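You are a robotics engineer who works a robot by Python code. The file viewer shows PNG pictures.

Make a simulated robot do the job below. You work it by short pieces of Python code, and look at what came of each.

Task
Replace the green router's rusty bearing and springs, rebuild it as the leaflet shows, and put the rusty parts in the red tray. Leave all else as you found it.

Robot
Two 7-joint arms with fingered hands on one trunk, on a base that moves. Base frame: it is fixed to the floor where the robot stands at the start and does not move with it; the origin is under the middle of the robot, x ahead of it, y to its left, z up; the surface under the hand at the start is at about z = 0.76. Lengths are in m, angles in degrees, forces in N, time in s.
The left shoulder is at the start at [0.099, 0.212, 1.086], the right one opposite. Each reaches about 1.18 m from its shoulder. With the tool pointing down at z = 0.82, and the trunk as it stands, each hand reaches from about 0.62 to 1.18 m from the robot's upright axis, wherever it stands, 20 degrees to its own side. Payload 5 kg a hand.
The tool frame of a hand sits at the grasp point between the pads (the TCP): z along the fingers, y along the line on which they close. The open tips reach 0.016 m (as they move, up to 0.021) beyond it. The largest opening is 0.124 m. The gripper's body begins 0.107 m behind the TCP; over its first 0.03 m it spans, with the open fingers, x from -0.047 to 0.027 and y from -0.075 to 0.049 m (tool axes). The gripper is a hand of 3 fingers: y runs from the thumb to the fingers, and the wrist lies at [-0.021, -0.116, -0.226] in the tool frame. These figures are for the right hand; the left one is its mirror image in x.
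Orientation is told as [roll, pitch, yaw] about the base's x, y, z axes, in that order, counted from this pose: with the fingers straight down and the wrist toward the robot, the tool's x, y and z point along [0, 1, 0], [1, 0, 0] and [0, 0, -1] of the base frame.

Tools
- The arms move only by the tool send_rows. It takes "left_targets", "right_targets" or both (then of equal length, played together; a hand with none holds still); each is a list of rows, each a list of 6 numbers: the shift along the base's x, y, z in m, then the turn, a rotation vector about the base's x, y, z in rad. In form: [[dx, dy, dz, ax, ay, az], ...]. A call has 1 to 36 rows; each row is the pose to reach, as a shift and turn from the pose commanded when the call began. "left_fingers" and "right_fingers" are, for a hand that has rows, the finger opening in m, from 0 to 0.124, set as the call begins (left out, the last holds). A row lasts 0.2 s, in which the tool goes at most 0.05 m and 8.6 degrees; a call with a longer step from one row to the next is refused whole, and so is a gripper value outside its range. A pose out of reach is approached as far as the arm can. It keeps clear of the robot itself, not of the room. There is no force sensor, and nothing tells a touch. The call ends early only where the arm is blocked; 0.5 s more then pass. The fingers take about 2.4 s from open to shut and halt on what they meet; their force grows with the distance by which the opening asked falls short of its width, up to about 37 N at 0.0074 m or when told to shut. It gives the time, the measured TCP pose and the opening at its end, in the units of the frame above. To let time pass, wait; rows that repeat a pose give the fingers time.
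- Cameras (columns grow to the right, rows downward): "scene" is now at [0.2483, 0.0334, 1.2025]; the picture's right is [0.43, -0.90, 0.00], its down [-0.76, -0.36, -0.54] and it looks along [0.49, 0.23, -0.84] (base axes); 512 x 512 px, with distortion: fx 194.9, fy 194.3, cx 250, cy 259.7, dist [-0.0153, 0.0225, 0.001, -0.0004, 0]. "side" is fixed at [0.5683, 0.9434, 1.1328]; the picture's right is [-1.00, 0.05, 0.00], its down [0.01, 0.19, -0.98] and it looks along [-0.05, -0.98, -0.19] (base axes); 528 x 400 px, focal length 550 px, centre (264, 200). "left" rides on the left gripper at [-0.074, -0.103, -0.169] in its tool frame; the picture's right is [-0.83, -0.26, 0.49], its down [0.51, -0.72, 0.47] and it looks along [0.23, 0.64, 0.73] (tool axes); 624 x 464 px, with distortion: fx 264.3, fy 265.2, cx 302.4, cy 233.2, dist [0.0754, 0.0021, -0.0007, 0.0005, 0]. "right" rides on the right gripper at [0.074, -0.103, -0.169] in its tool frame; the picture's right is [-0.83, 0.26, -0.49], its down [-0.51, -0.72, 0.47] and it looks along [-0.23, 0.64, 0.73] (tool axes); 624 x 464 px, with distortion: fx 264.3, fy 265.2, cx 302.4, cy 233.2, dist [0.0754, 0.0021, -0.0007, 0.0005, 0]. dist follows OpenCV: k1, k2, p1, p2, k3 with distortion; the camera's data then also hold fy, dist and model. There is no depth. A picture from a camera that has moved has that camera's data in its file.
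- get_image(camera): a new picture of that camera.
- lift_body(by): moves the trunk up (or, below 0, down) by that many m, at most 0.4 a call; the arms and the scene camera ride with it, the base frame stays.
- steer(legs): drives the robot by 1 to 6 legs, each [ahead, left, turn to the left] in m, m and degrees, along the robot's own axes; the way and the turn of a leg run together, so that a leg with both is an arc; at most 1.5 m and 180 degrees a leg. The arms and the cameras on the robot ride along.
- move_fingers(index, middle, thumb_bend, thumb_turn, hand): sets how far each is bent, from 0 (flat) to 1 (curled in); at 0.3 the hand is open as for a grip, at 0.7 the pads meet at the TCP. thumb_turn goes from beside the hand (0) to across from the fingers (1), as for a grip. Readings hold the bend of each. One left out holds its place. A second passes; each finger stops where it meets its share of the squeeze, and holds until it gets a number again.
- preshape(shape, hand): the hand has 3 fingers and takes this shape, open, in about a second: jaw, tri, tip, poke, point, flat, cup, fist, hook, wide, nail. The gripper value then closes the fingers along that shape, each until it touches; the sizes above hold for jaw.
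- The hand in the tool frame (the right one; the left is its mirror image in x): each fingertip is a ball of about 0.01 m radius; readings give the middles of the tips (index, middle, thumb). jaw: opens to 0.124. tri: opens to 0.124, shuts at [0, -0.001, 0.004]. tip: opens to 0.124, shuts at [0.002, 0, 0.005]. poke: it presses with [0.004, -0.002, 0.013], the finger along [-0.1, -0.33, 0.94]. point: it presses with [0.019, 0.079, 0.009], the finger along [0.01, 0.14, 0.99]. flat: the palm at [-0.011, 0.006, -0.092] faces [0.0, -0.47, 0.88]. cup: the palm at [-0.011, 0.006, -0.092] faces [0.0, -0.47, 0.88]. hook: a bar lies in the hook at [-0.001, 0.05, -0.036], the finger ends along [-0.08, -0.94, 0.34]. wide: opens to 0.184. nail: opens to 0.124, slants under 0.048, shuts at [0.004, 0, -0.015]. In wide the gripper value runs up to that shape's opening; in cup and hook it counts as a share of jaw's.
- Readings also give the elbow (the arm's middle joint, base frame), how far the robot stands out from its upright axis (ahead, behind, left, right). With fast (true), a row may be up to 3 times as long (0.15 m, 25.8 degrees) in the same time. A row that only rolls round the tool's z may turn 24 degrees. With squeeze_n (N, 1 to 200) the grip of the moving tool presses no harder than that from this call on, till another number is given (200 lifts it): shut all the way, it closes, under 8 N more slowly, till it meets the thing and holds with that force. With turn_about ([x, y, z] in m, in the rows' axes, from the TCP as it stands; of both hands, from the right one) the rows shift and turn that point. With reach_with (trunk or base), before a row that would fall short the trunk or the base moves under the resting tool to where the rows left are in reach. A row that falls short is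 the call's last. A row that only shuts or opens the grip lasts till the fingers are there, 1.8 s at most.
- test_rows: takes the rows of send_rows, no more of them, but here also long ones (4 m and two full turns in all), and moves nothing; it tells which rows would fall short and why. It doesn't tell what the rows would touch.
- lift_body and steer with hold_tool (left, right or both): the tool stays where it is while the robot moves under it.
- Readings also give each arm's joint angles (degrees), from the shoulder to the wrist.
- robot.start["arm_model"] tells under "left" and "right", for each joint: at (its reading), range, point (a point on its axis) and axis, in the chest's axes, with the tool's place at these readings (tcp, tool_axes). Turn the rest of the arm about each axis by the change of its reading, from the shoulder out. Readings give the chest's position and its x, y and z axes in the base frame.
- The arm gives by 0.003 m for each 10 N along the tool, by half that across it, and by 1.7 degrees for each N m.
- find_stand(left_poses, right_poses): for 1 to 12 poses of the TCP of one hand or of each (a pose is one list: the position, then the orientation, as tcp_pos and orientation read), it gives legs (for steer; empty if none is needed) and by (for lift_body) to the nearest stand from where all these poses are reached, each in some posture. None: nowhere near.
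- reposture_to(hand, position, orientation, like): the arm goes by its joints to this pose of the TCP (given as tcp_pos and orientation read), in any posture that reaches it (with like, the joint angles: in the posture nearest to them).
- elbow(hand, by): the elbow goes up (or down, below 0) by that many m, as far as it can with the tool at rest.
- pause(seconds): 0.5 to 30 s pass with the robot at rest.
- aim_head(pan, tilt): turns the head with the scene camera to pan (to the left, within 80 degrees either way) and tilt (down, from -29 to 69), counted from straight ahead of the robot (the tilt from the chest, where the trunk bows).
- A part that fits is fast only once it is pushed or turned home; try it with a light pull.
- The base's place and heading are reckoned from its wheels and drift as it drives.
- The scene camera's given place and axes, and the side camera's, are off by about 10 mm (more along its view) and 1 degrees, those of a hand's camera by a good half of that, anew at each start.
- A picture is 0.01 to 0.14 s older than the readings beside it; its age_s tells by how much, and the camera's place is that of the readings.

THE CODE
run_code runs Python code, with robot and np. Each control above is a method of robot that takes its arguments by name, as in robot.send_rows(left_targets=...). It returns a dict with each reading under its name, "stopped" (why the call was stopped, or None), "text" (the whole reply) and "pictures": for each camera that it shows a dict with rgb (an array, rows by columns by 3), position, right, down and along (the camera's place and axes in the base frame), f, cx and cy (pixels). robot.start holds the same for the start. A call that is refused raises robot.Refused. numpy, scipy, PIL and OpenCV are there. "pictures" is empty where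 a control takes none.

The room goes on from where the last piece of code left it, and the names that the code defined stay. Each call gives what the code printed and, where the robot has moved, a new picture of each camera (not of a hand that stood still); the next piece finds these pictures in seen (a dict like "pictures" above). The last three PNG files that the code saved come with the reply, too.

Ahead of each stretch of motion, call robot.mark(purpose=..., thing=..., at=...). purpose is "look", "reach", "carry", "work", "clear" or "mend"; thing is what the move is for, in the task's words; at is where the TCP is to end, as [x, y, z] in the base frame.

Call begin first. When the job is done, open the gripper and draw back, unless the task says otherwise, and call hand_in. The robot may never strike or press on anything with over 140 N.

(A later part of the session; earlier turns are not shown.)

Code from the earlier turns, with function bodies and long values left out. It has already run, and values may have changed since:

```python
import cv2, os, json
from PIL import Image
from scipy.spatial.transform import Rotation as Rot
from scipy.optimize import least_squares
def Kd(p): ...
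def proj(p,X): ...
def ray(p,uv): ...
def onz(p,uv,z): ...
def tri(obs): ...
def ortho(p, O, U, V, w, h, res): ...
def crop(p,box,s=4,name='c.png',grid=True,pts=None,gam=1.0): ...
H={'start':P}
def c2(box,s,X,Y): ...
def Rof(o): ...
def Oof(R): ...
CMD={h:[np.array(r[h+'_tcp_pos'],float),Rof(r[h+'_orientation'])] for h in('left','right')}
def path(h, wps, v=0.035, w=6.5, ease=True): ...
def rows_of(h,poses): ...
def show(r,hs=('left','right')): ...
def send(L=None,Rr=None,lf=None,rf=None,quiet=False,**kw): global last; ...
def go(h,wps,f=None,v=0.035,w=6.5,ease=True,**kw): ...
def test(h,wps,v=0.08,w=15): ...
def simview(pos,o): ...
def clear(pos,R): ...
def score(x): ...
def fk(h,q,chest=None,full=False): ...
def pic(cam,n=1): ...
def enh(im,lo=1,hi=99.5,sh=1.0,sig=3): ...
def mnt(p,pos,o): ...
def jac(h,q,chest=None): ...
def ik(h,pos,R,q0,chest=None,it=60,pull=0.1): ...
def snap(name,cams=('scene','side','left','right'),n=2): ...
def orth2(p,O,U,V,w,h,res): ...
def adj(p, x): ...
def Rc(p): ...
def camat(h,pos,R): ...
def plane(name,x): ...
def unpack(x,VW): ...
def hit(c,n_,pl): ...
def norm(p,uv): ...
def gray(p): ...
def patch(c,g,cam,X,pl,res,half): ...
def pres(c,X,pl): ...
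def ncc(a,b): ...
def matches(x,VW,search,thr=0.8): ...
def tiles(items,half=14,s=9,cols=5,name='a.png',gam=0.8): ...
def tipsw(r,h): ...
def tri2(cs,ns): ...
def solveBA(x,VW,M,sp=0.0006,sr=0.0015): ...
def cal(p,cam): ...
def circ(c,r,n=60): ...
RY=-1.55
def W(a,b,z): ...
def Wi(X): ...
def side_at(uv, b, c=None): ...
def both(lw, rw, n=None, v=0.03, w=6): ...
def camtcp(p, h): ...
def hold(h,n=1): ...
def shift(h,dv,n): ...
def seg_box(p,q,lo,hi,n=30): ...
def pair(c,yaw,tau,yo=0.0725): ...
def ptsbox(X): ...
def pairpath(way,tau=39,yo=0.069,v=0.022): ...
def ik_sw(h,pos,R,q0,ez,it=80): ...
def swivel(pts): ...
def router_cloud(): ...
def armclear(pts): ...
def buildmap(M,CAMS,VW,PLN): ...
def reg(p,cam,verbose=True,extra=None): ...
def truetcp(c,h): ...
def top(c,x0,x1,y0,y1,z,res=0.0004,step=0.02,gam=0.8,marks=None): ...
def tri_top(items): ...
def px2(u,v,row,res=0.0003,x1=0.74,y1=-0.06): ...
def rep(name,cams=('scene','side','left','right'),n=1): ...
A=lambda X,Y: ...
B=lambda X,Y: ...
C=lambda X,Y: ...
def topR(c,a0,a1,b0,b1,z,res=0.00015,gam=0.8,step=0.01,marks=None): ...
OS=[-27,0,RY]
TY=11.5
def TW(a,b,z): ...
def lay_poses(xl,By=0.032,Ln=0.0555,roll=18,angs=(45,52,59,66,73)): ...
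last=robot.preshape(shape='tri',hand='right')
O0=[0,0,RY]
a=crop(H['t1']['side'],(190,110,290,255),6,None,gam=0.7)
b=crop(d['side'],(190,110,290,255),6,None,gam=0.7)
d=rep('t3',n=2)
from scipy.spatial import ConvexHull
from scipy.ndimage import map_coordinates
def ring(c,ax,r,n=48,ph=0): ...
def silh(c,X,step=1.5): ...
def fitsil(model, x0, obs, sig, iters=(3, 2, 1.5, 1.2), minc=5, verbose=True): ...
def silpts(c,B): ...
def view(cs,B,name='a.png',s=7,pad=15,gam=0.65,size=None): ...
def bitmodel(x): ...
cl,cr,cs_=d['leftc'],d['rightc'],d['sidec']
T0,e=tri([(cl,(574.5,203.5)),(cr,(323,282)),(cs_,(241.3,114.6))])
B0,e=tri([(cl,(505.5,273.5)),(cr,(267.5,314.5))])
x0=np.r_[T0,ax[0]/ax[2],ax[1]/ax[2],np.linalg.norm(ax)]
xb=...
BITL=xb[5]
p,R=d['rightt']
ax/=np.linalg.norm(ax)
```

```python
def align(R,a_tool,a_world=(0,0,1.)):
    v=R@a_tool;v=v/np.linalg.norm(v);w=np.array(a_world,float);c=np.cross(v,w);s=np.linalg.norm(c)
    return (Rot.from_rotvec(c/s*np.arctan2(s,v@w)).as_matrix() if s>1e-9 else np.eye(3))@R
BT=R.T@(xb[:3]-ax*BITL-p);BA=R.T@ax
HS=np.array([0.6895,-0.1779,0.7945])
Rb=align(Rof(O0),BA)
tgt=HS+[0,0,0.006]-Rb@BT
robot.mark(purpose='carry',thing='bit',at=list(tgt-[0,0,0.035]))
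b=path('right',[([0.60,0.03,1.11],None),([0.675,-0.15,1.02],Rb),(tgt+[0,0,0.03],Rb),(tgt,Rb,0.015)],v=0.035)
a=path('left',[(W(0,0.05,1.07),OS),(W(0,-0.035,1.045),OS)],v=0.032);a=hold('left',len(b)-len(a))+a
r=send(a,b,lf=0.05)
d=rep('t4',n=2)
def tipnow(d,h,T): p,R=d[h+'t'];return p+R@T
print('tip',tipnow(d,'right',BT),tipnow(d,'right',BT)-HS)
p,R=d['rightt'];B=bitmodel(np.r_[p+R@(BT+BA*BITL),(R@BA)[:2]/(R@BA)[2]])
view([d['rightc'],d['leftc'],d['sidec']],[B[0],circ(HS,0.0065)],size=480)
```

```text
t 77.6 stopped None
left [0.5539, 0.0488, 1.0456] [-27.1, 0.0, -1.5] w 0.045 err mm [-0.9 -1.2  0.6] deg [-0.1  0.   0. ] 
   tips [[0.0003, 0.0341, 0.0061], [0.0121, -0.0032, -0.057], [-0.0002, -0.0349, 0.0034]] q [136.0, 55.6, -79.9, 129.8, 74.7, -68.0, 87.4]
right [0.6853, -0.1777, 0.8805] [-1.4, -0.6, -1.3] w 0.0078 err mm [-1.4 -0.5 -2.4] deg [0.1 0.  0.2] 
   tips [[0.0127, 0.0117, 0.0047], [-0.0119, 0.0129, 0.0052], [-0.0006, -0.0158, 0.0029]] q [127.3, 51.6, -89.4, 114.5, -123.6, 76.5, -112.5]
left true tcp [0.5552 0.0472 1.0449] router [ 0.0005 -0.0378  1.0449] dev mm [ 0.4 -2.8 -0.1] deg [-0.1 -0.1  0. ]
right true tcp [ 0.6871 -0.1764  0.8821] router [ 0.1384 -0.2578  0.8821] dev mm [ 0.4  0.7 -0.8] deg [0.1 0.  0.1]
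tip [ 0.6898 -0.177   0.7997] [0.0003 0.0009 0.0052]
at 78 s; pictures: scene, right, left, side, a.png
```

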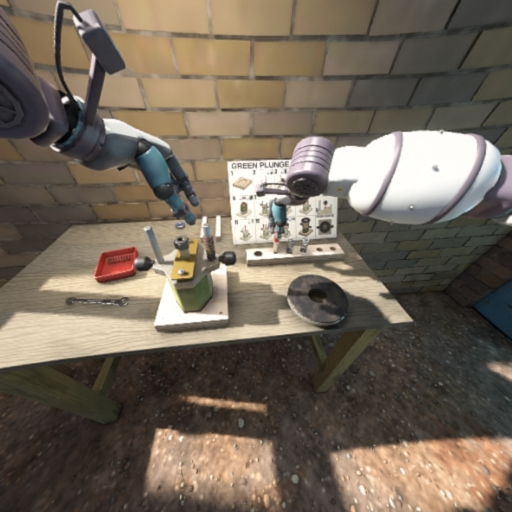

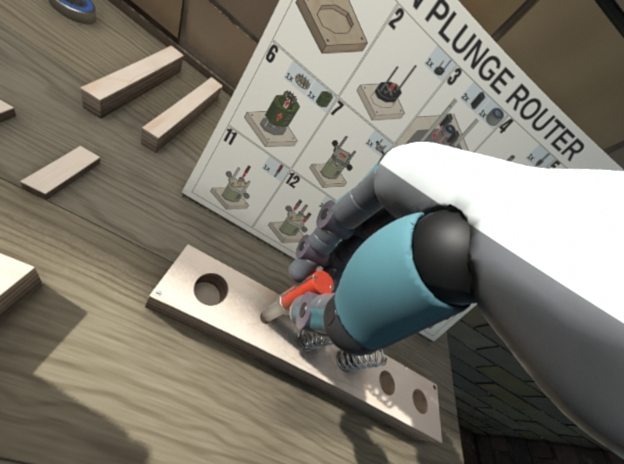

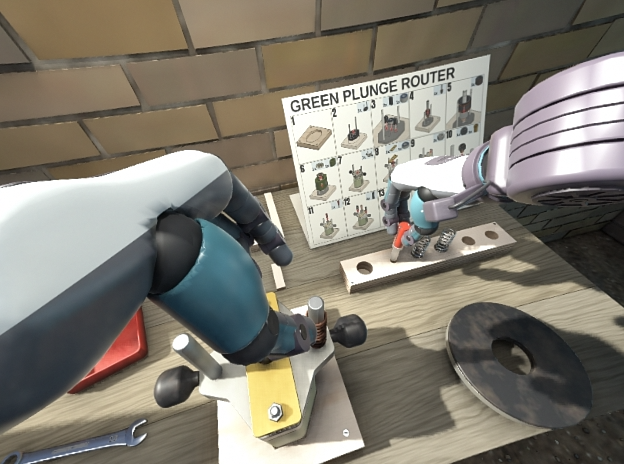

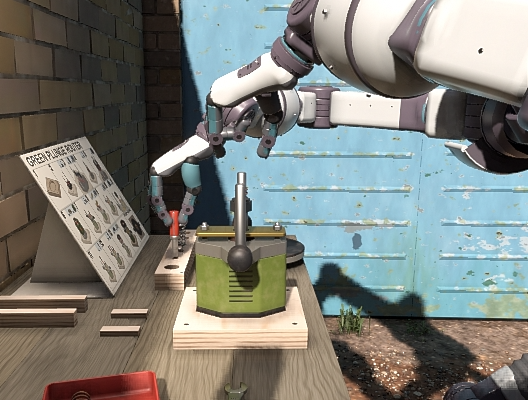

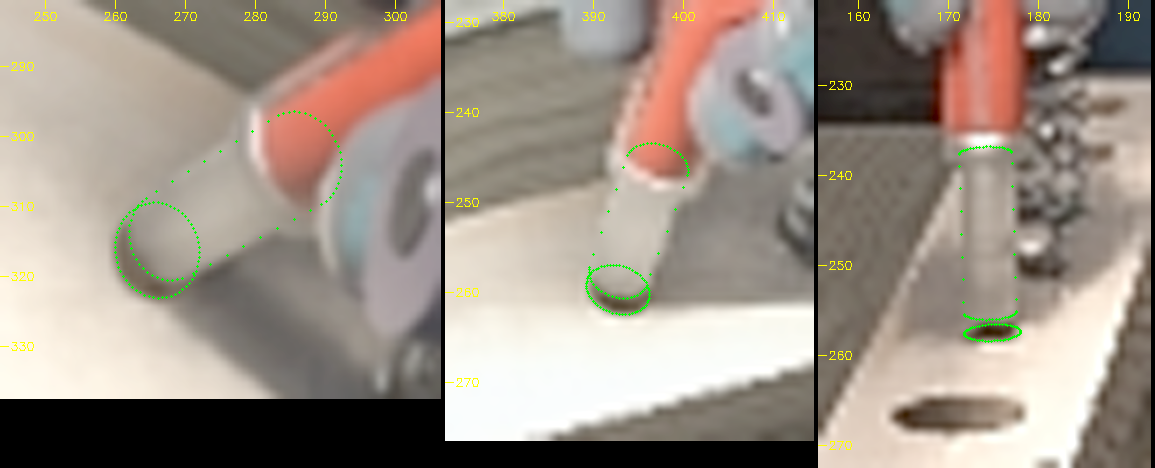

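```python
p0=CMD['right'][0]+[-0.0003,-0.0009,0]
r=send(Rr=[(p0+[0,0,-z],Rb) for z in(0.002,0.004,0.006,0.008,0.010)])
d=rep('t5',n=1)
print('tip',tipnow(d,'right',BT)-HS)
p,R=d['rightt'];B=bitmodel(np.r_[p+R@(BT+BA*BITL),(R@BA)[:2]/(R@BA)[2]])
view([d['rightc'],d['leftc'],d['sidec']],[B[0],B[1],circ(HS,0.0065)],size=480)
```

```text
t 79.1 stopped None
right [0.6858, -0.178, 0.8719] [-1.4, -0.6, -1.3] w 0.008 err mm [-0.6  0.1 -1. ] deg [0.1 0.  0.2] 
   tips [[0.0127, 0.0117, 0.0047], [-0.0133, 0.013, 0.0047], [0.0008, -0.0151, 0.0032]] q [126.5, 51.9, -89.6, 114.7, -124.5, 76.1, -112.0]
left true tcp [0.5552 0.0477 1.0446] router [ 0.0005 -0.0373  1.0446] dev mm [ 0.4 -2.3 -0.4] deg [-0.1 -0.1  0. ]
right true tcp [ 0.6853 -0.1772  0.8724] router [ 0.1366 -0.2587  0.8724] dev mm [-1.1  0.8 -0.5] deg [0.1 0.  0.2]
tip [-0.0014  0.0001 -0.0045]
at 79 s; pictures: scene, right, side, a.png
```

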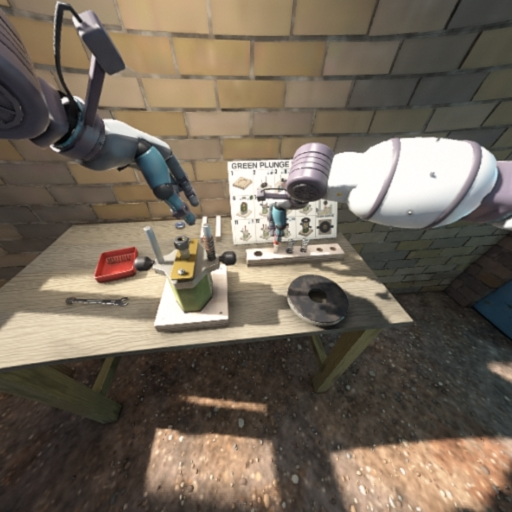

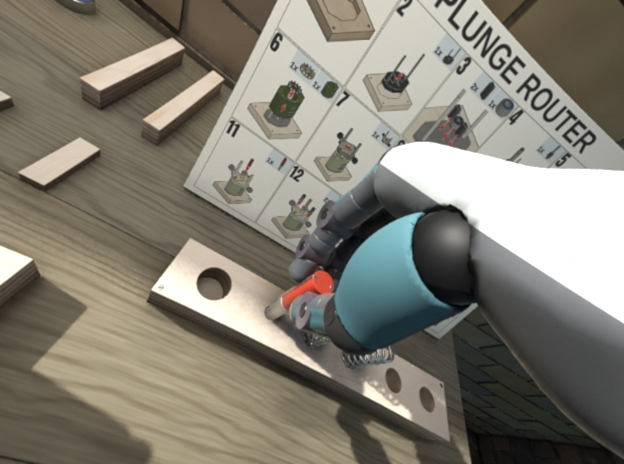

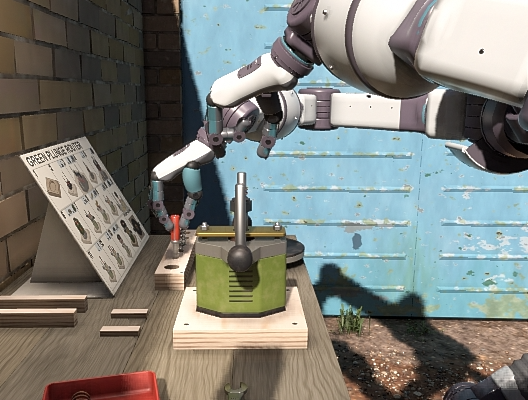

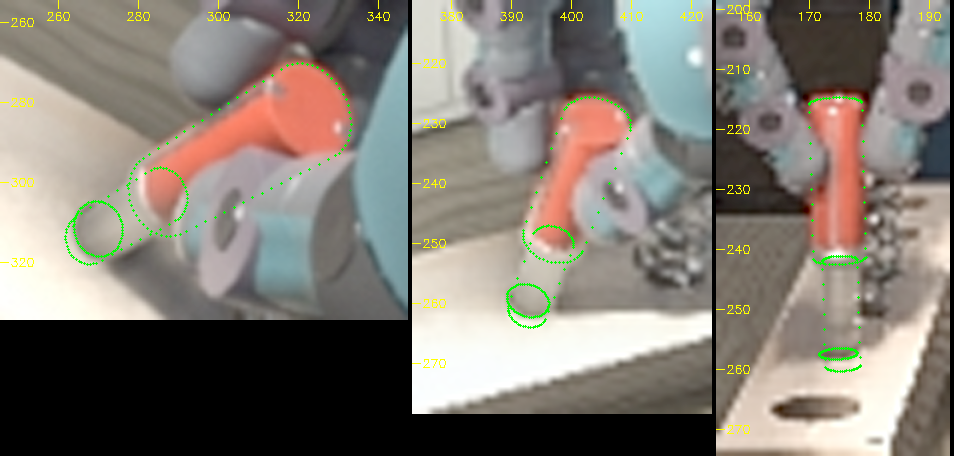

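```python
r=send(Rr=shift('right',[0.0003,0,-0.0195],5))
d=rep('t6',('right','side'))
BITP=(CMD['right'][0].copy(),CMD['right'][1].copy())
robot.mark(purpose='clear',thing='bit',at=list(CMD['right'][0]+[0,0,0.06]))
r=send(Rr=hold('right',2),rf=0.04)
robot.mark(purpose='reach',thing='right rusty spring',at=list(W(0,-0.0585,0.969)))
b=path('right',[(CMD['right'][0]+[0,0,0.05],None),([0.62,-0.17,1.0],[8,0,RY])],v=0.03)
a=path('left',[(W(0,-0.049,0.987),OS),(W(0,-0.0575,0.970),OS)],v=0.015)
r=send(a,b)
d=rep('s6')
```

```text
t 80.5 stopped None
right [0.6866, -0.1758, 0.8531] [-1.4, -0.6, -1.3] w 0.008 err mm [-0.1  2.3 -0.3] deg [0.1 0.  0.2] 
   tips [[0.0127, 0.0117, 0.0047], [-0.0133, 0.013, 0.0047], [0.0008, -0.0151, 0.0032]] q [125.0, 51.6, -90.1, 114.6, -126.2, 75.2, -111.3]
right true tcp [ 0.6861 -0.1755  0.8543] router [ 0.1374 -0.2569  0.8543] dev mm [-0.5  2.6  0.9] deg [0.1 0.1 0.1]
t 82.2 stopped None
right [0.6867, -0.1757, 0.8531] [-1.4, -0.6, -1.3] w 0.0393 err mm [ 0.   2.4 -0.3] deg [0.1 0.  0.2] 
   tips [[0.0126, 0.0291, 0.006], [-0.0127, 0.0304, 0.005], [-0.0001, -0.0317, 0.0041]] q [125.0, 51.6, -90.1, 114.6, -126.2, 75.2, -111.3]
t 84.3 stopped None
left [0.5547, 0.0285, 0.969] [-27.3, -0.1, -1.6] w 0.045 err mm [ 0.6  1.  -1. ] deg [-0.3 -0.1 -0.1] 
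   tips [[0.0003, 0.0341, 0.0061], [0.0121, -0.0032, -0.057], [-0.0002, -0.0349, 0.0034]] q [129.5, 54.2, -83.5, 132.1, 64.0, -65.2, 92.3]
right [0.6197, -0.1662, 0.9993] [8.1, 0.1, -1.6] w 0.0395 err mm [-0.3  3.8 -0.7] deg [ 0.1  0.1 -0.1] 
   tips [[0.0131, 0.0296, 0.0048], [-0.0127, 0.0304, 0.005], [-0.0001, -0.0317, 0.0041]] q [133.0, 57.4, -80.7, 122.1, -109.9, 79.6, -109.9]
left true tcp [0.5552 0.0283 0.9693] router [ 0.001  -0.0567  0.9693] dev mm [ 1.   0.7 -0.7] deg [-0.1 -0.   0.1]
right true tcp [ 0.6197 -0.1666  1.0001] router [ 0.0707 -0.2497  1.0001] dev mm [-0.3  3.4  0.1] deg [0.1 0.1 0. ]
at 84 s; pictures: scene, right, left, side
```

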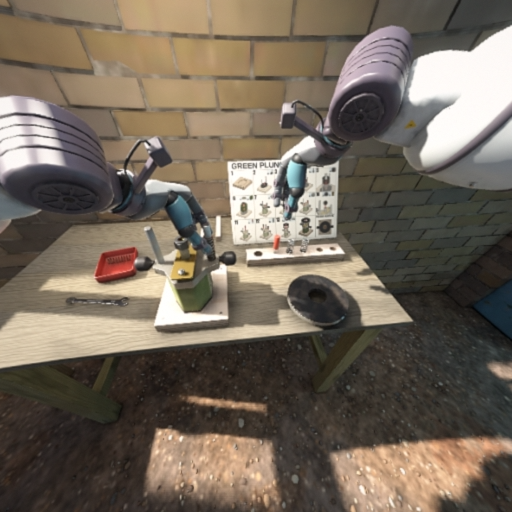

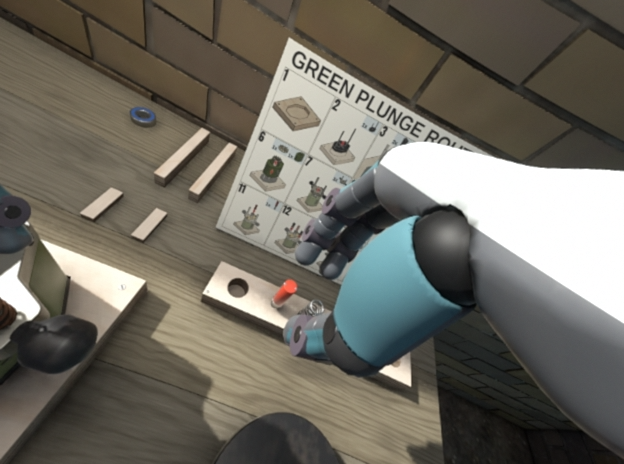

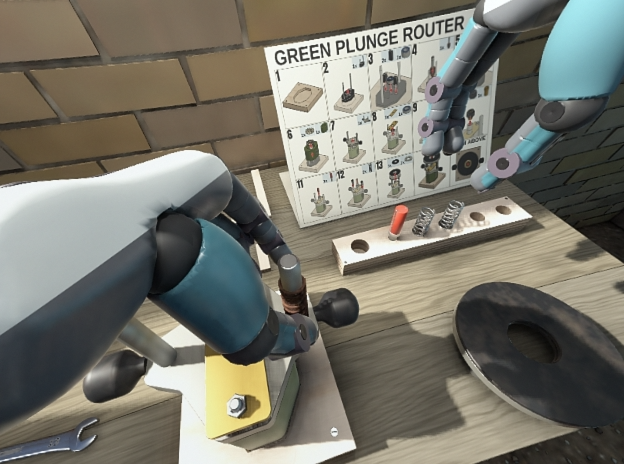

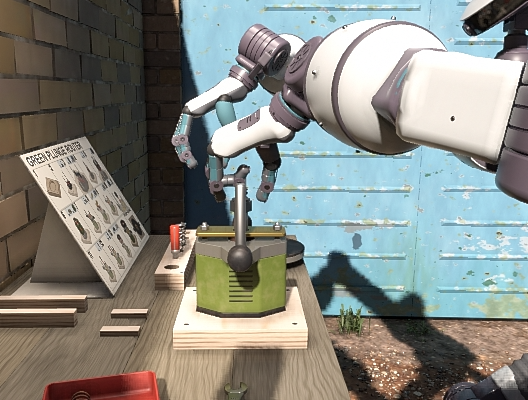

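```python
r=send(shift('left',[-0.0005,-0.0015,-0.001],1),lf=0.045)
r=send(hold('left',1),lf=0.0,squeeze_n=6)
robot.mark(purpose='carry',thing='right rusty spring',at=list(lay_poses(-0.002)[-1][0]))
if last['left_gripper_width']>0.012:
    r=go('left',[(CMD['left'][0]+[0,0,0.115],OS)],v=0.017)
    d=rep('s7',('left','side','scene'))
    crop(d['side'],(190,100,290,235),6,'a.png',gam=0.7);
    Image.fromarray(top(H['t3']['rightc'],0.62,0.84,0.26,0.46,0.774,0.0004,marks=[TW(a_,b_,0) for a_ in(-0.04,-0.02,0,0.02,0.04) for b_ in(-0.034,0,0.034)])).save('b.png')
```

```text
t 84.7 stopped None
left [0.5548, 0.0268, 0.9703] [-27.2, -0.2, -1.6] w 0.0439 err mm [1.2 0.8 1.3] deg [-0.2 -0.2 -0.1] 
   tips [[-0.0003, 0.0332, 0.0058], [0.0121, -0.0032, -0.057], [-0.0001, -0.0342, 0.0042]] q [129.4, 53.9, -83.4, 132.1, 63.8, -65.3, 92.5]
t 86.3 stopped None
left [0.5545, 0.028, 0.9686] [-27.3, -0.1, -1.5] w 0.0138 err mm [ 0.9  2.  -0.4] deg [-0.3 -0.1  0. ] 
   tips [[-0.0025, 0.0144, 0.0055], [0.0113, -0.0045, -0.0606], [-0.0002, -0.0221, 0.0042]] q [129.4, 53.9, -83.4, 132.1, 63.8, -65.3, 92.5]
t 88.6 stopped None
left [0.5544, 0.0264, 1.0837] [-27.2, 0.0, -1.7] w 0.0131 err mm [ 0.8  0.4 -0.3] deg [-0.2  0.  -0.1] 
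   tips [[-0.0031, 0.0129, 0.0052], [0.0118, -0.0038, -0.0704], [0.0002, -0.0207, 0.0027]] q [136.6, 51.8, -76.8, 127.6, 76.7, -71.4, 88.3]
left true tcp [0.5554 0.0256 1.0834] router [ 0.0014 -0.0594  1.0834] dev mm [ 1.8 -0.4 -0.6] deg [-0.2 -0.1  0. ]
at 89 s; pictures: scene, left, side, a.png, b.png
```

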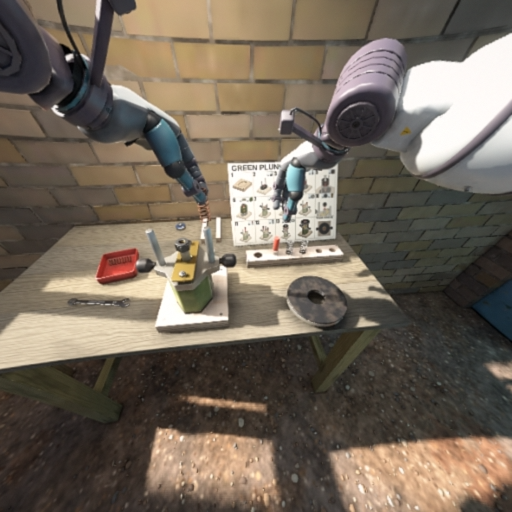

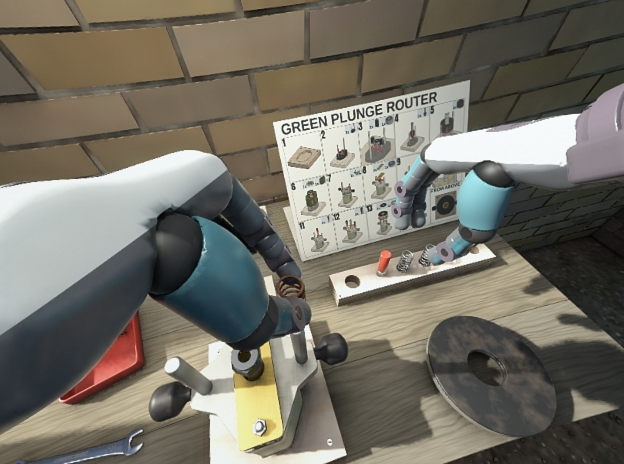

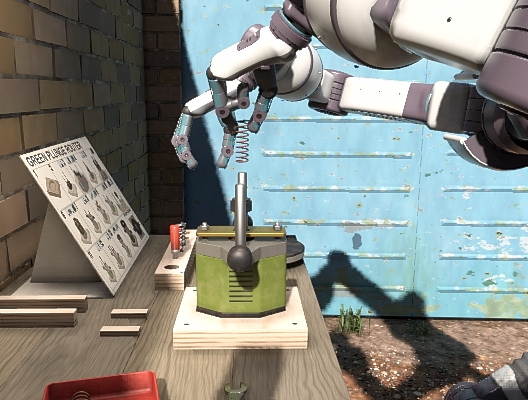

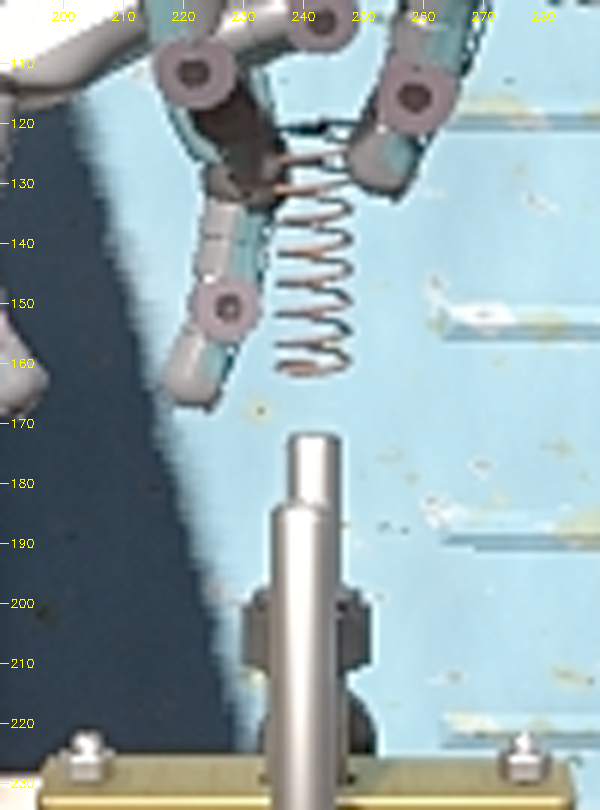

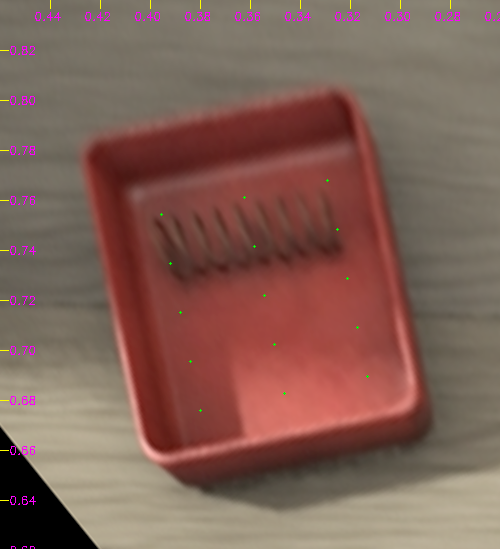

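```python
lp=lay_poses(-0.001,By=0.033,Ln=0.060,angs=(45,52,59,65,70))
a=path('left',[([0.575,0.12,1.095],[-23,0,0]),([0.61,0.24,1.08],[-12,0,3]),(lp[0][0]+[-0.01,0,0.10],[12,0,TY]),(lp[0][0]+[0,0,0.012],lp[0][1])],v=0.035)
ON=[0,0,RY-30]
b=path('right',[([0.58,-0.06,1.07],[3,0,-15]),(W(-0.002,-0.002,1.04),ON)],v=0.03);b=hold('right',len(a)-len(b))+b
r=send(a,b,rf=0.048)
r=send([(lp[0][0]+[0,0,0.005],lp[0][1])]+lp,squeeze_n=3)
robot.mark(purpose='clear',thing='right rusty spring',at=[0.585,0.33,1.03])
r=send(hold('left',2),lf=0.028)
r=go('left',[(CMD['left'][0]+[0,0,0.045],None),([0.67,0.36,0.95],[-5,0,5]),([0.60,0.33,1.05],[-25,0,RY])],v=0.035)
d=rep('c0',n=2)
```

```text
t 92.7 stopped None
left [0.7222, 0.3447, 0.8295] [17.9, 0.2, 11.8] w 0.0141 err mm [-1.  1.  0.] deg [-0.1  0.2  0.3] 
   tips [[-0.0031, 0.0129, 0.0052], [0.0115, -0.0035, -0.0709], [0.0002, -0.0207, 0.0027]] q [125.6, 56.0, -95.3, 105.6, 48.0, -82.0, 60.3]
right [0.5538, 0.0813, 1.039] [-0.3, -0.1, -31.5] w 0.0459 err mm [ 0.2 -1.8 -1. ] deg [-0.3  0.1  0. ] 
   tips [[0.013, 0.0331, 0.0052], [-0.0126, 0.0333, 0.0048], [0.0, -0.0346, 0.0041]] q [150.7, 16.9, -93.8, 111.9, -97.3, 105.5, -58.6]
t 94.3 stopped None
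left [0.7262, 0.3307, 0.7973] [17.9, 0.1, 11.8] w 0.0143 err mm [ 0.2  0.7 -0.8] deg [-0.1  0.1  0.3] 
   tips [[-0.003, 0.0135, 0.0049], [0.0126, -0.0036, -0.0657], [0.0002, -0.0207, 0.0027]] q [122.9, 54.0, -96.2, 104.5, 45.5, -80.9, 62.9]
t 96.1 stopped None
left [0.726, 0.3308, 0.7974] [17.8, 0.1, 11.7] w 0.0288 err mm [ 0.   0.8 -0.7] deg [-0.2  0.1  0.2] 
   tips [[-0.0022, 0.0241, 0.0046], [0.0128, -0.0044, -0.0567], [0.0002, -0.0245, 0.0023]] q [122.9, 54.0, -96.2, 104.5, 45.5, -80.8, 62.9]
t 98.6 stopped None
left [0.5989, 0.3326, 1.054] [-24.7, -0.3, -1.4] w 0.0269 err mm [-1.1  2.6  4. ] deg [ 0.3 -0.3  0.2] 
   tips [[-0.0017, 0.0243, 0.0062], [0.0128, -0.0044, -0.0567], [0.0002, -0.0245, 0.0023]] q [130.0, 79.8, -75.8, 115.3, 93.9, -62.9, 44.4]
left true tcp [0.5997 0.3323 1.0532] router [0.0373 0.2484 1.0532] dev mm [-0.3  2.3  3.2] deg [ 0.2 -0.3  0.1]
right true tcp [0.5535 0.0818 1.0387] router [-0.0021 -0.0033  1.0387] dev mm [-0.1 -1.3 -1.3] deg [-0.2  0.2  0.1]
at 99 s; pictures: scene, right, left, side
```

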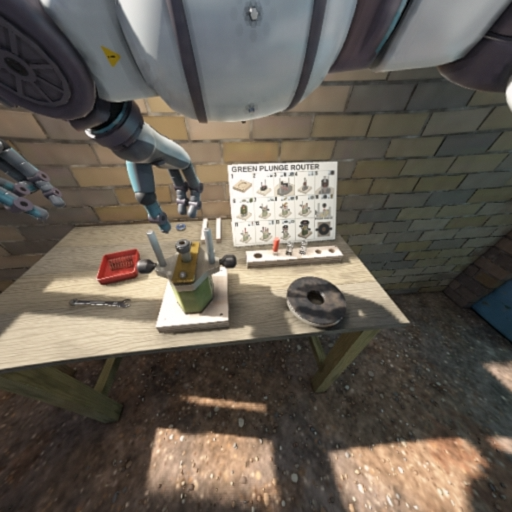

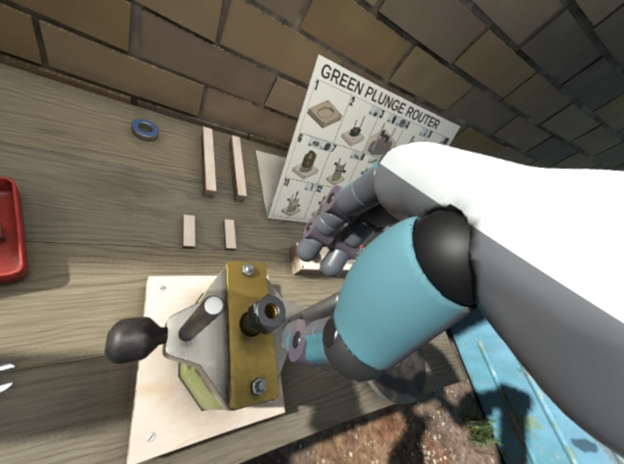

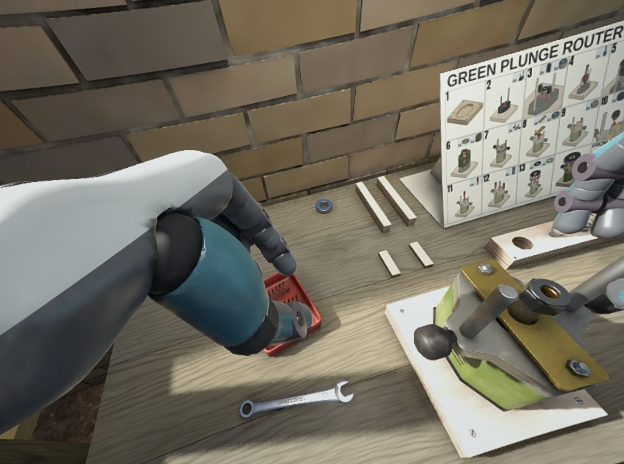

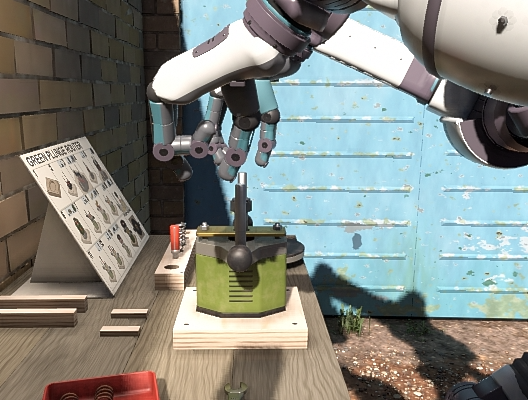

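```python
robot.mark(purpose='reach',thing='collet nut',at=list(W(0,0,0.965)))
r=go('right',[(W(-0.0005,0.001,0.9655),ON)],v=0.016)
d=rep('c1',('right',))
dv=W(-0.0005,0.0003,0.965)-d['rightt'][0]
if np.linalg.norm(dv)>0.0012: r=send(Rr=shift('right',dv,1))
r=send(Rr=hold('right',1),rf=0.0,squeeze_n=15)
d=rep('c2')
robot.mark(purpose='work',thing='collet nut',at=list(W(0,0,0.97)))
r=send(Rr=shift('right',[0,0,0.005],3))
d=rep('c3')
a=crop(H['c2']['side'],(200,160,280,240),7,None,gam=0.6);b=crop(d['side'],(200,160,280,240),7,None,gam=0.6)
a2=crop(H['c2']['left'],(500,250,580,330),7,None,gam=0.6);b2=crop(d['left'],(500,250,580,330),7,None,gam=0.6)
Image.fromarray(np.vstack([np.hstack([a,b]),np.hstack([a2,b2])])).save('a.png')
```

```text
t 100.4 stopped None
right [0.5551, 0.0861, 0.9644] [-0.3, 0.1, -31.5] w 0.0459 err mm [-0.1  0.1 -1.1] deg [-0.2  0.2  0.1] 
   tips [[0.013, 0.0331, 0.0052], [-0.0126, 0.0333, 0.0048], [0.0, -0.0346, 0.0041]] q [145.5, 15.8, -98.4, 114.1, -102.7, 102.5, -54.1]
right true tcp [0.5542 0.0866 0.9646] router [-0.0016  0.0016  0.9646] dev mm [-1.   0.6 -0.9] deg [-0.2  0.2  0.1]
t 101.0 stopped None
right [0.5552, 0.0855, 0.9655] [-0.2, 0.1, -31.5] w 0.0459 err mm [-1.1  0.8 -0.4] deg [-0.1  0.2  0.1] 
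   tips [[0.013, 0.0331, 0.0052], [-0.0126, 0.0333, 0.0048], [0.0, -0.0346, 0.0041]] q [145.6, 15.9, -98.3, 114.0, -102.7, 102.5, -54.3]
t 102.7 stopped None
right [0.5551, 0.0855, 0.9651] [-0.2, 0.1, -31.5] w 0.0252 err mm [-1.2  0.8 -0.8] deg [-0.1  0.2  0.1] 
   tips [[0.0129, 0.0216, 0.005], [-0.0116, 0.0217, 0.0055], [0.0003, -0.0233, 0.0027]] q [145.5, 15.9, -98.3, 114.0, -102.7, 102.4, -54.2]
left true tcp [0.6002 0.3322 1.053 ] router [0.0378 0.2483 1.053 ] dev mm [0.2 2.2 3. ] deg [ 0.1 -0.1  0. ]
right true tcp [0.5551 0.0857 0.9651] router [-0.0006  0.0007  0.9651] dev mm [-1.1  1.  -0.9] deg [-0.2  0.2  0.2]
t 103.8 stopped None
right [0.5556, 0.0853, 0.9666] [-0.3, 0.1, -31.5] w 0.0227 err mm [-0.7  0.6 -4.3] deg [-0.2  0.2  0.1] 
   tips [[0.0129, 0.0216, 0.005], [-0.012, 0.0214, 0.0044], [-0.0001, -0.0235, 0.0044]] q [145.7, 15.9, -98.2, 113.9, -102.6, 102.6, -54.4]
left true tcp [0.6006 0.3323 1.0528] router [0.0382 0.2484 1.0528] dev mm [0.6 2.3 2.8] deg [ 0.1 -0.1  0. ]
right true tcp [0.5556 0.0857 0.9668] router [-0.0002  0.0007  0.9668] dev mm [-0.7  1.  -4.1] deg [-0.2  0.2  0.2]
at 104 s; pictures: scene, right, side, a.png
```

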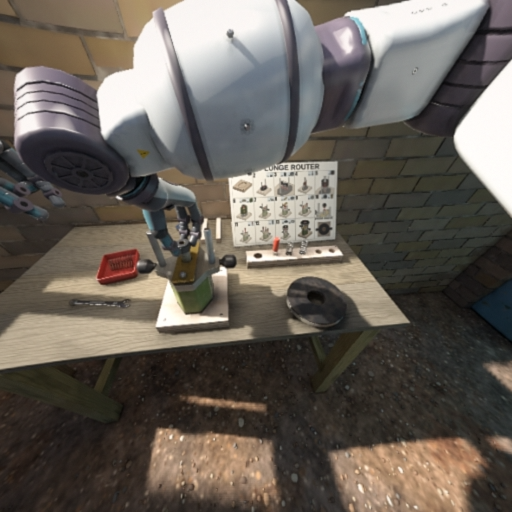

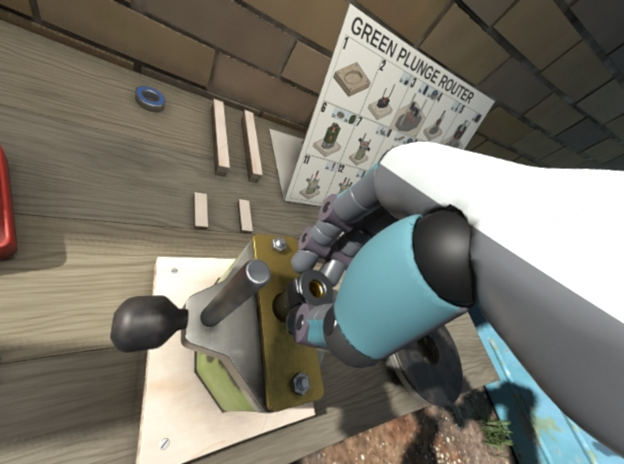

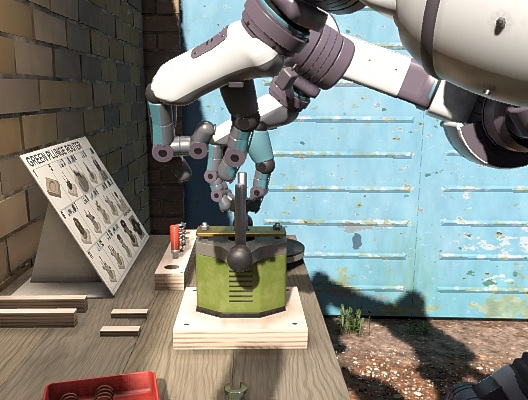

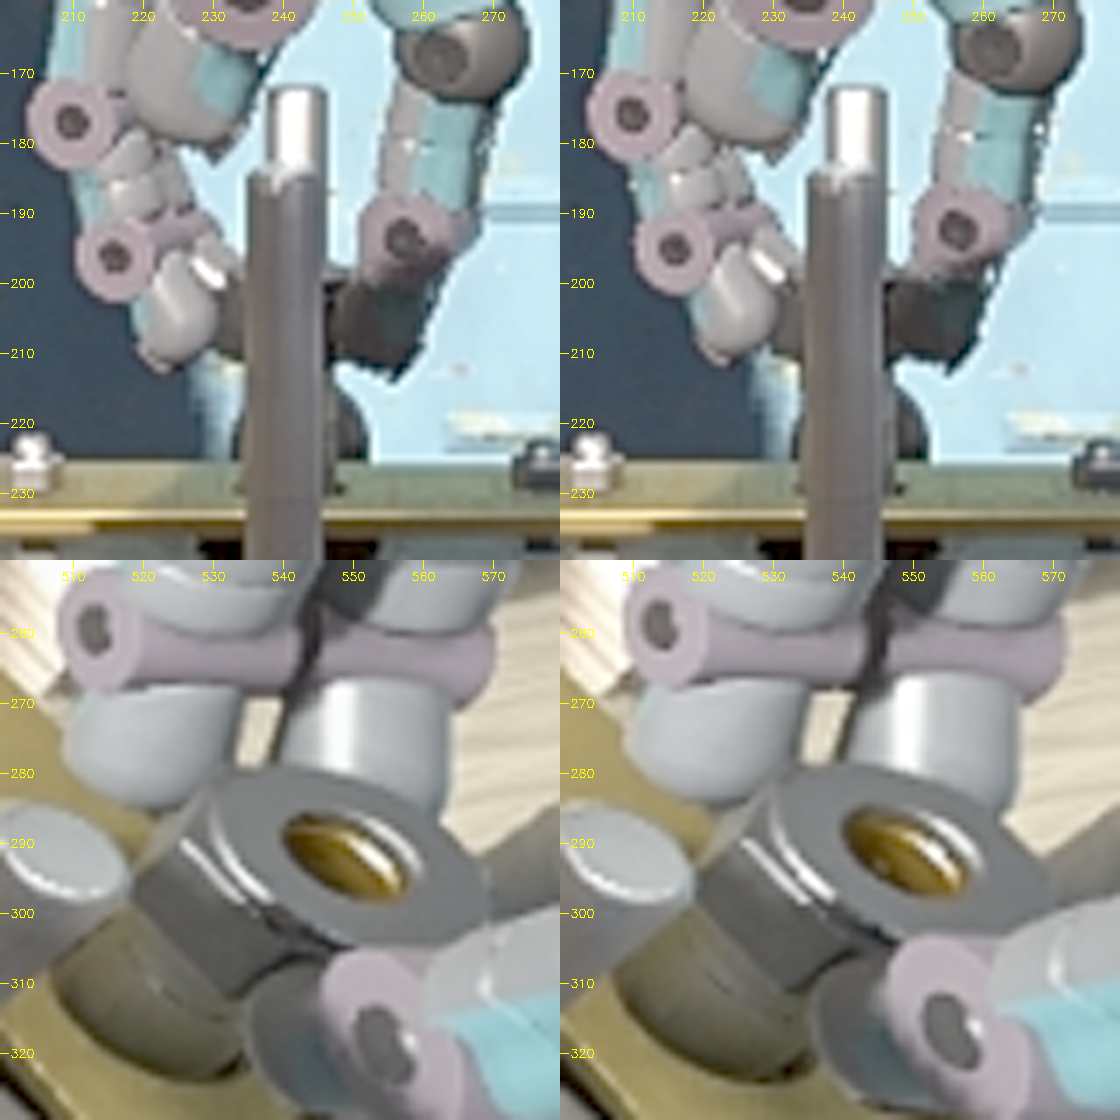

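```python
def turn(h,y0,y1,p0,p1=None,step=12,rp=(0,0)):
    n=int(np.ceil(abs(y1-y0)/step));p1=p0 if p1 is None else p1
    return [(np.array(p0)+(np.array(p1)-p0)*(i+1)/n,Rof([rp[0],rp[1],y0+(y1-y0)*(i+1)/n])) for i in range(n)]
pc=CMD['right'][0]-[0,0,0.004]
r=send(Rr=[(pc,CMD['right'][1])]+turn('right',RY-30,RY+30,pc,step=8),squeeze_n=25)
d=rep('c4',n=2)
a=crop(H['c2']['side'],(200,160,280,240),7,None,gam=0.6);b=crop(d['side'],(200,160,280,240),7,None,gam=0.6)
a2=crop(H['c2']['left'],(500,250,580,330),7,None,gam=0.6);b2=crop(d['left'],(500,250,580,330),7,None,gam=0.6)
Image.fromarray(np.vstack([np.hstack([a,b]),np.hstack([a2,b2])])).save('a.png')
print(last['text'][-700:])
```

```text
t 106.1 stopped None
right [0.5553, 0.085, 0.9663] [-0.2, 0.1, 28.6] w 0.0198 err mm [-1.   0.3 -0.6] deg [-0.2 -0.   0.2] 
   tips [[0.0134, 0.0175, 0.004], [-0.0131, 0.0202, 0.0042], [0.0018, -0.0206, 0.003]] q [142.4, 30.9, -96.0, 121.0, -110.2, 68.5, -112.0]
left true tcp [0.6001 0.3323 1.053 ] router [0.0377 0.2484 1.053 ] dev mm [0.1 2.3 3. ] deg [ 0.1 -0.2  0. ]
right true tcp [0.5556 0.0848 0.9665] router [-0.0001 -0.0002  0.9665] dev mm [-0.6  0.1 -0.4] deg [-0.3 -0.   0.2]
3, 0.085, 0.9663]
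right_orientation: [-0.2, 0.1, 28.6]
right_gripper_width: 0.0198
right_shape: tri
right_bend: [0.65, 0.63, 0.63, 1.0]
right_fingertips: [[0.0134, 0.0175, 0.004], [-0.0131, 0.0202, 0.0042], [0.0018, -0.0206, 0.003]]
right_joint angles: [142.4, 30.9, -96.0, 121.0, -110.2, 68.5, -112.0]
right_elbow: [0.4181, -0.4297, 1.2175]
right joints allow a turn about the tool's z of: [310.0, -40.0]
trunk travel left (down, up): [-0.286, 0.278]
robot x, y, heading: [-0.087, -0.0026, 0.1]
stands out: [0.742, 0.295, 0.759, 0.503]
chest position: [-0.0074, -0.0009, 1.1124]
chest axes: [[0.8147, -0.0021, -0.5799], [0.0025, 1.0, -0.0001], [0.5799, -0.0014, 0.8147]]
head pan, tilt: [-8.0, 42.1]
at 106 s; pictures: scene, right, side, a.png
```

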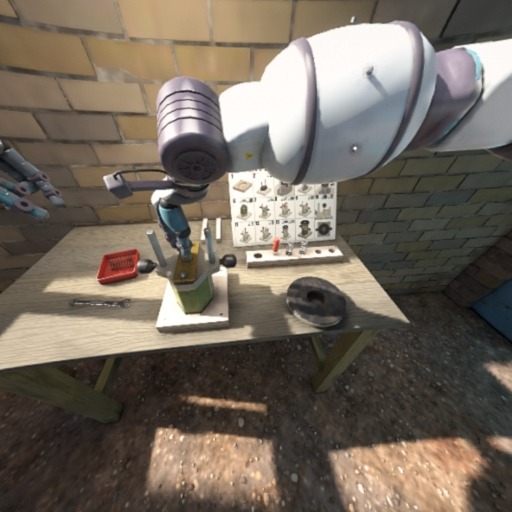

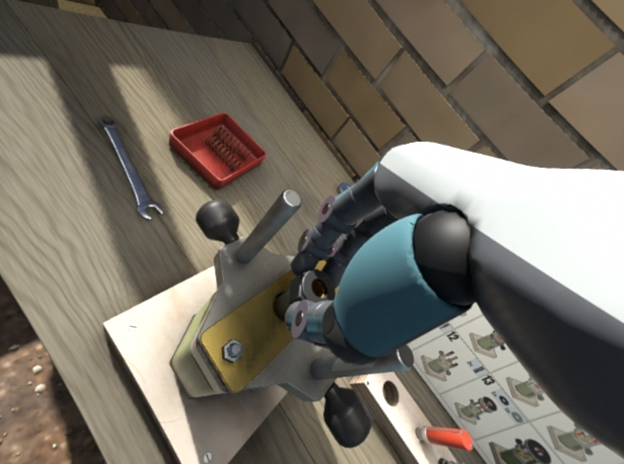

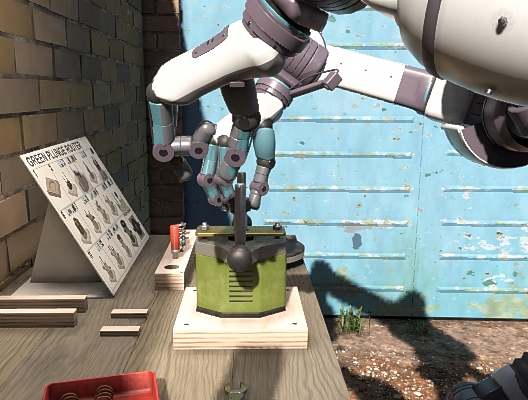

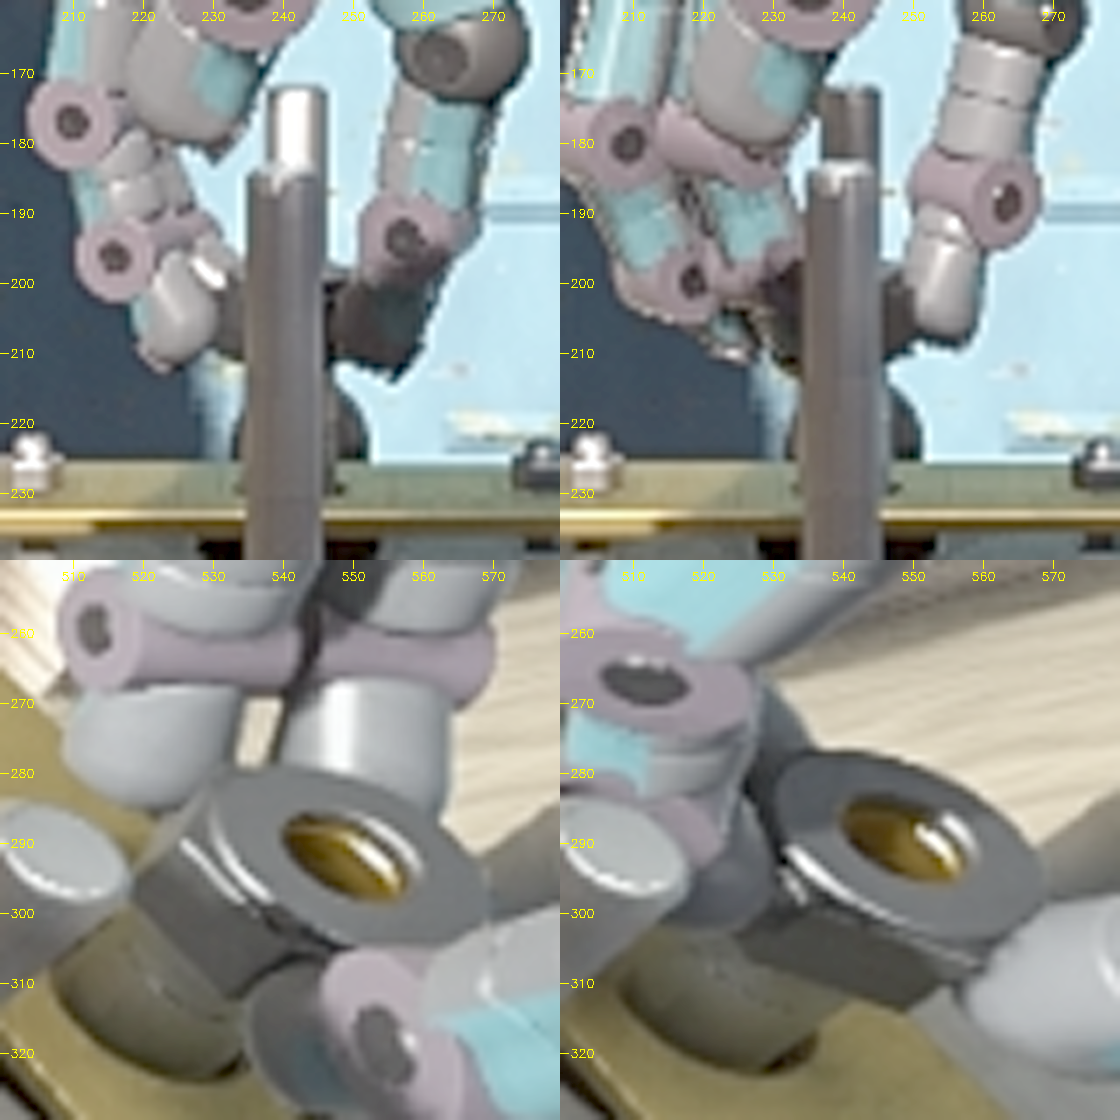

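```python
def hexring(c,af,yaw): a=np.radians(yaw+np.arange(6)*60);return np.array(c)+af/np.sqrt(3)*np.c_[np.cos(a),np.sin(a),0*a]
def hexpts(c,af,yaw,n=6):
    v=hexring(c,af,yaw);return np.vstack([v[i]+(v[(i+1)%6]-v[i])*t for i in range(6) for t in np.arange(n)/n])
T=[]
for k in('c1','c2','c4'):
    T.append(topR(H[k]['rightc'],-0.035,0.035,-0.035,0.035,0.971,gam=0.5,marks=circ([0,0,0],0.007,16)))
T2=[]
for k in('c0','c2','c4'):
    T2.append(topR(H[k]['leftc'],-0.035,0.035,-0.035,0.035,0.971,gam=0.6,marks=circ([0,0,0],0.007,16)))
Image.fromarray(np.vstack([np.hstack(T),np.hstack(T2)])).save('a.png')
```

```text
at 106 s; pictures: a.png
```

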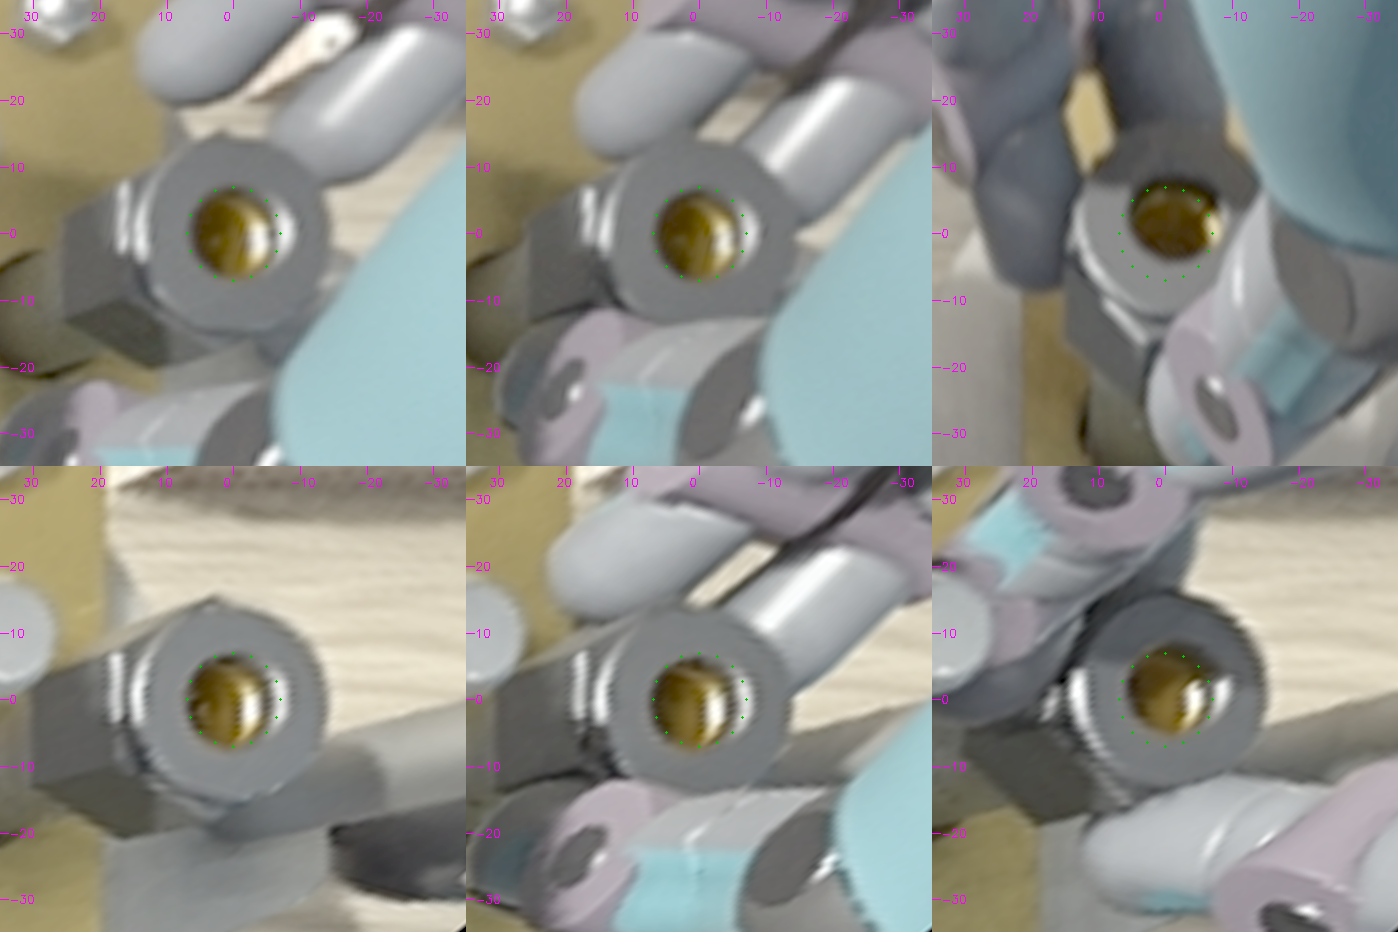

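```python
r=send(Rr=shift('right',[0,0,0.004],2))
d=rep('c5',n=2)
T=[topR(H[k][h+'c'],-0.035,0.035,-0.035,0.035,0.971,gam=0.5,marks=circ([0,0,0],0.007,16)) for h in('right','left') for k in('c4','c5')]
S=[crop(H[k]['side'],(207,170,273,236),7,None,gam=0.6) for k in('c4','c5')]
S=[cv2.resize(s_,T[0].shape[1::-1]) for s_ in S]
Image.fromarray(np.vstack([np.hstack([T[0],T[2],S[0]]),np.hstack([T[1],T[3],S[1]])])).save('a.png')
```

```text
t 106.7 stopped None
right [0.5557, 0.085, 0.9668] [-0.1, 0.3, 28.3] w 0.0194 err mm [-0.6  0.3 -4.1] deg [-0.2  0.2 -0.1] 
   tips [[0.0134, 0.0175, 0.004], [-0.0135, 0.0205, 0.005], [0.0004, -0.021, 0.0045]] q [142.4, 30.9, -95.9, 121.0, -109.9, 68.6, -111.8]
left true tcp [0.6005 0.3324 1.0527] router [0.0381 0.2485 1.0527] dev mm [0.5 2.4 2.7] deg [ 0.1 -0.1  0. ]
right true tcp [0.5552 0.0852 0.9667] router [-0.0005  0.0002  0.9667] dev mm [-1.1  0.5 -4.2] deg [-0.2  0.1  0. ]
at 107 s; pictures: scene, side, a.png
```

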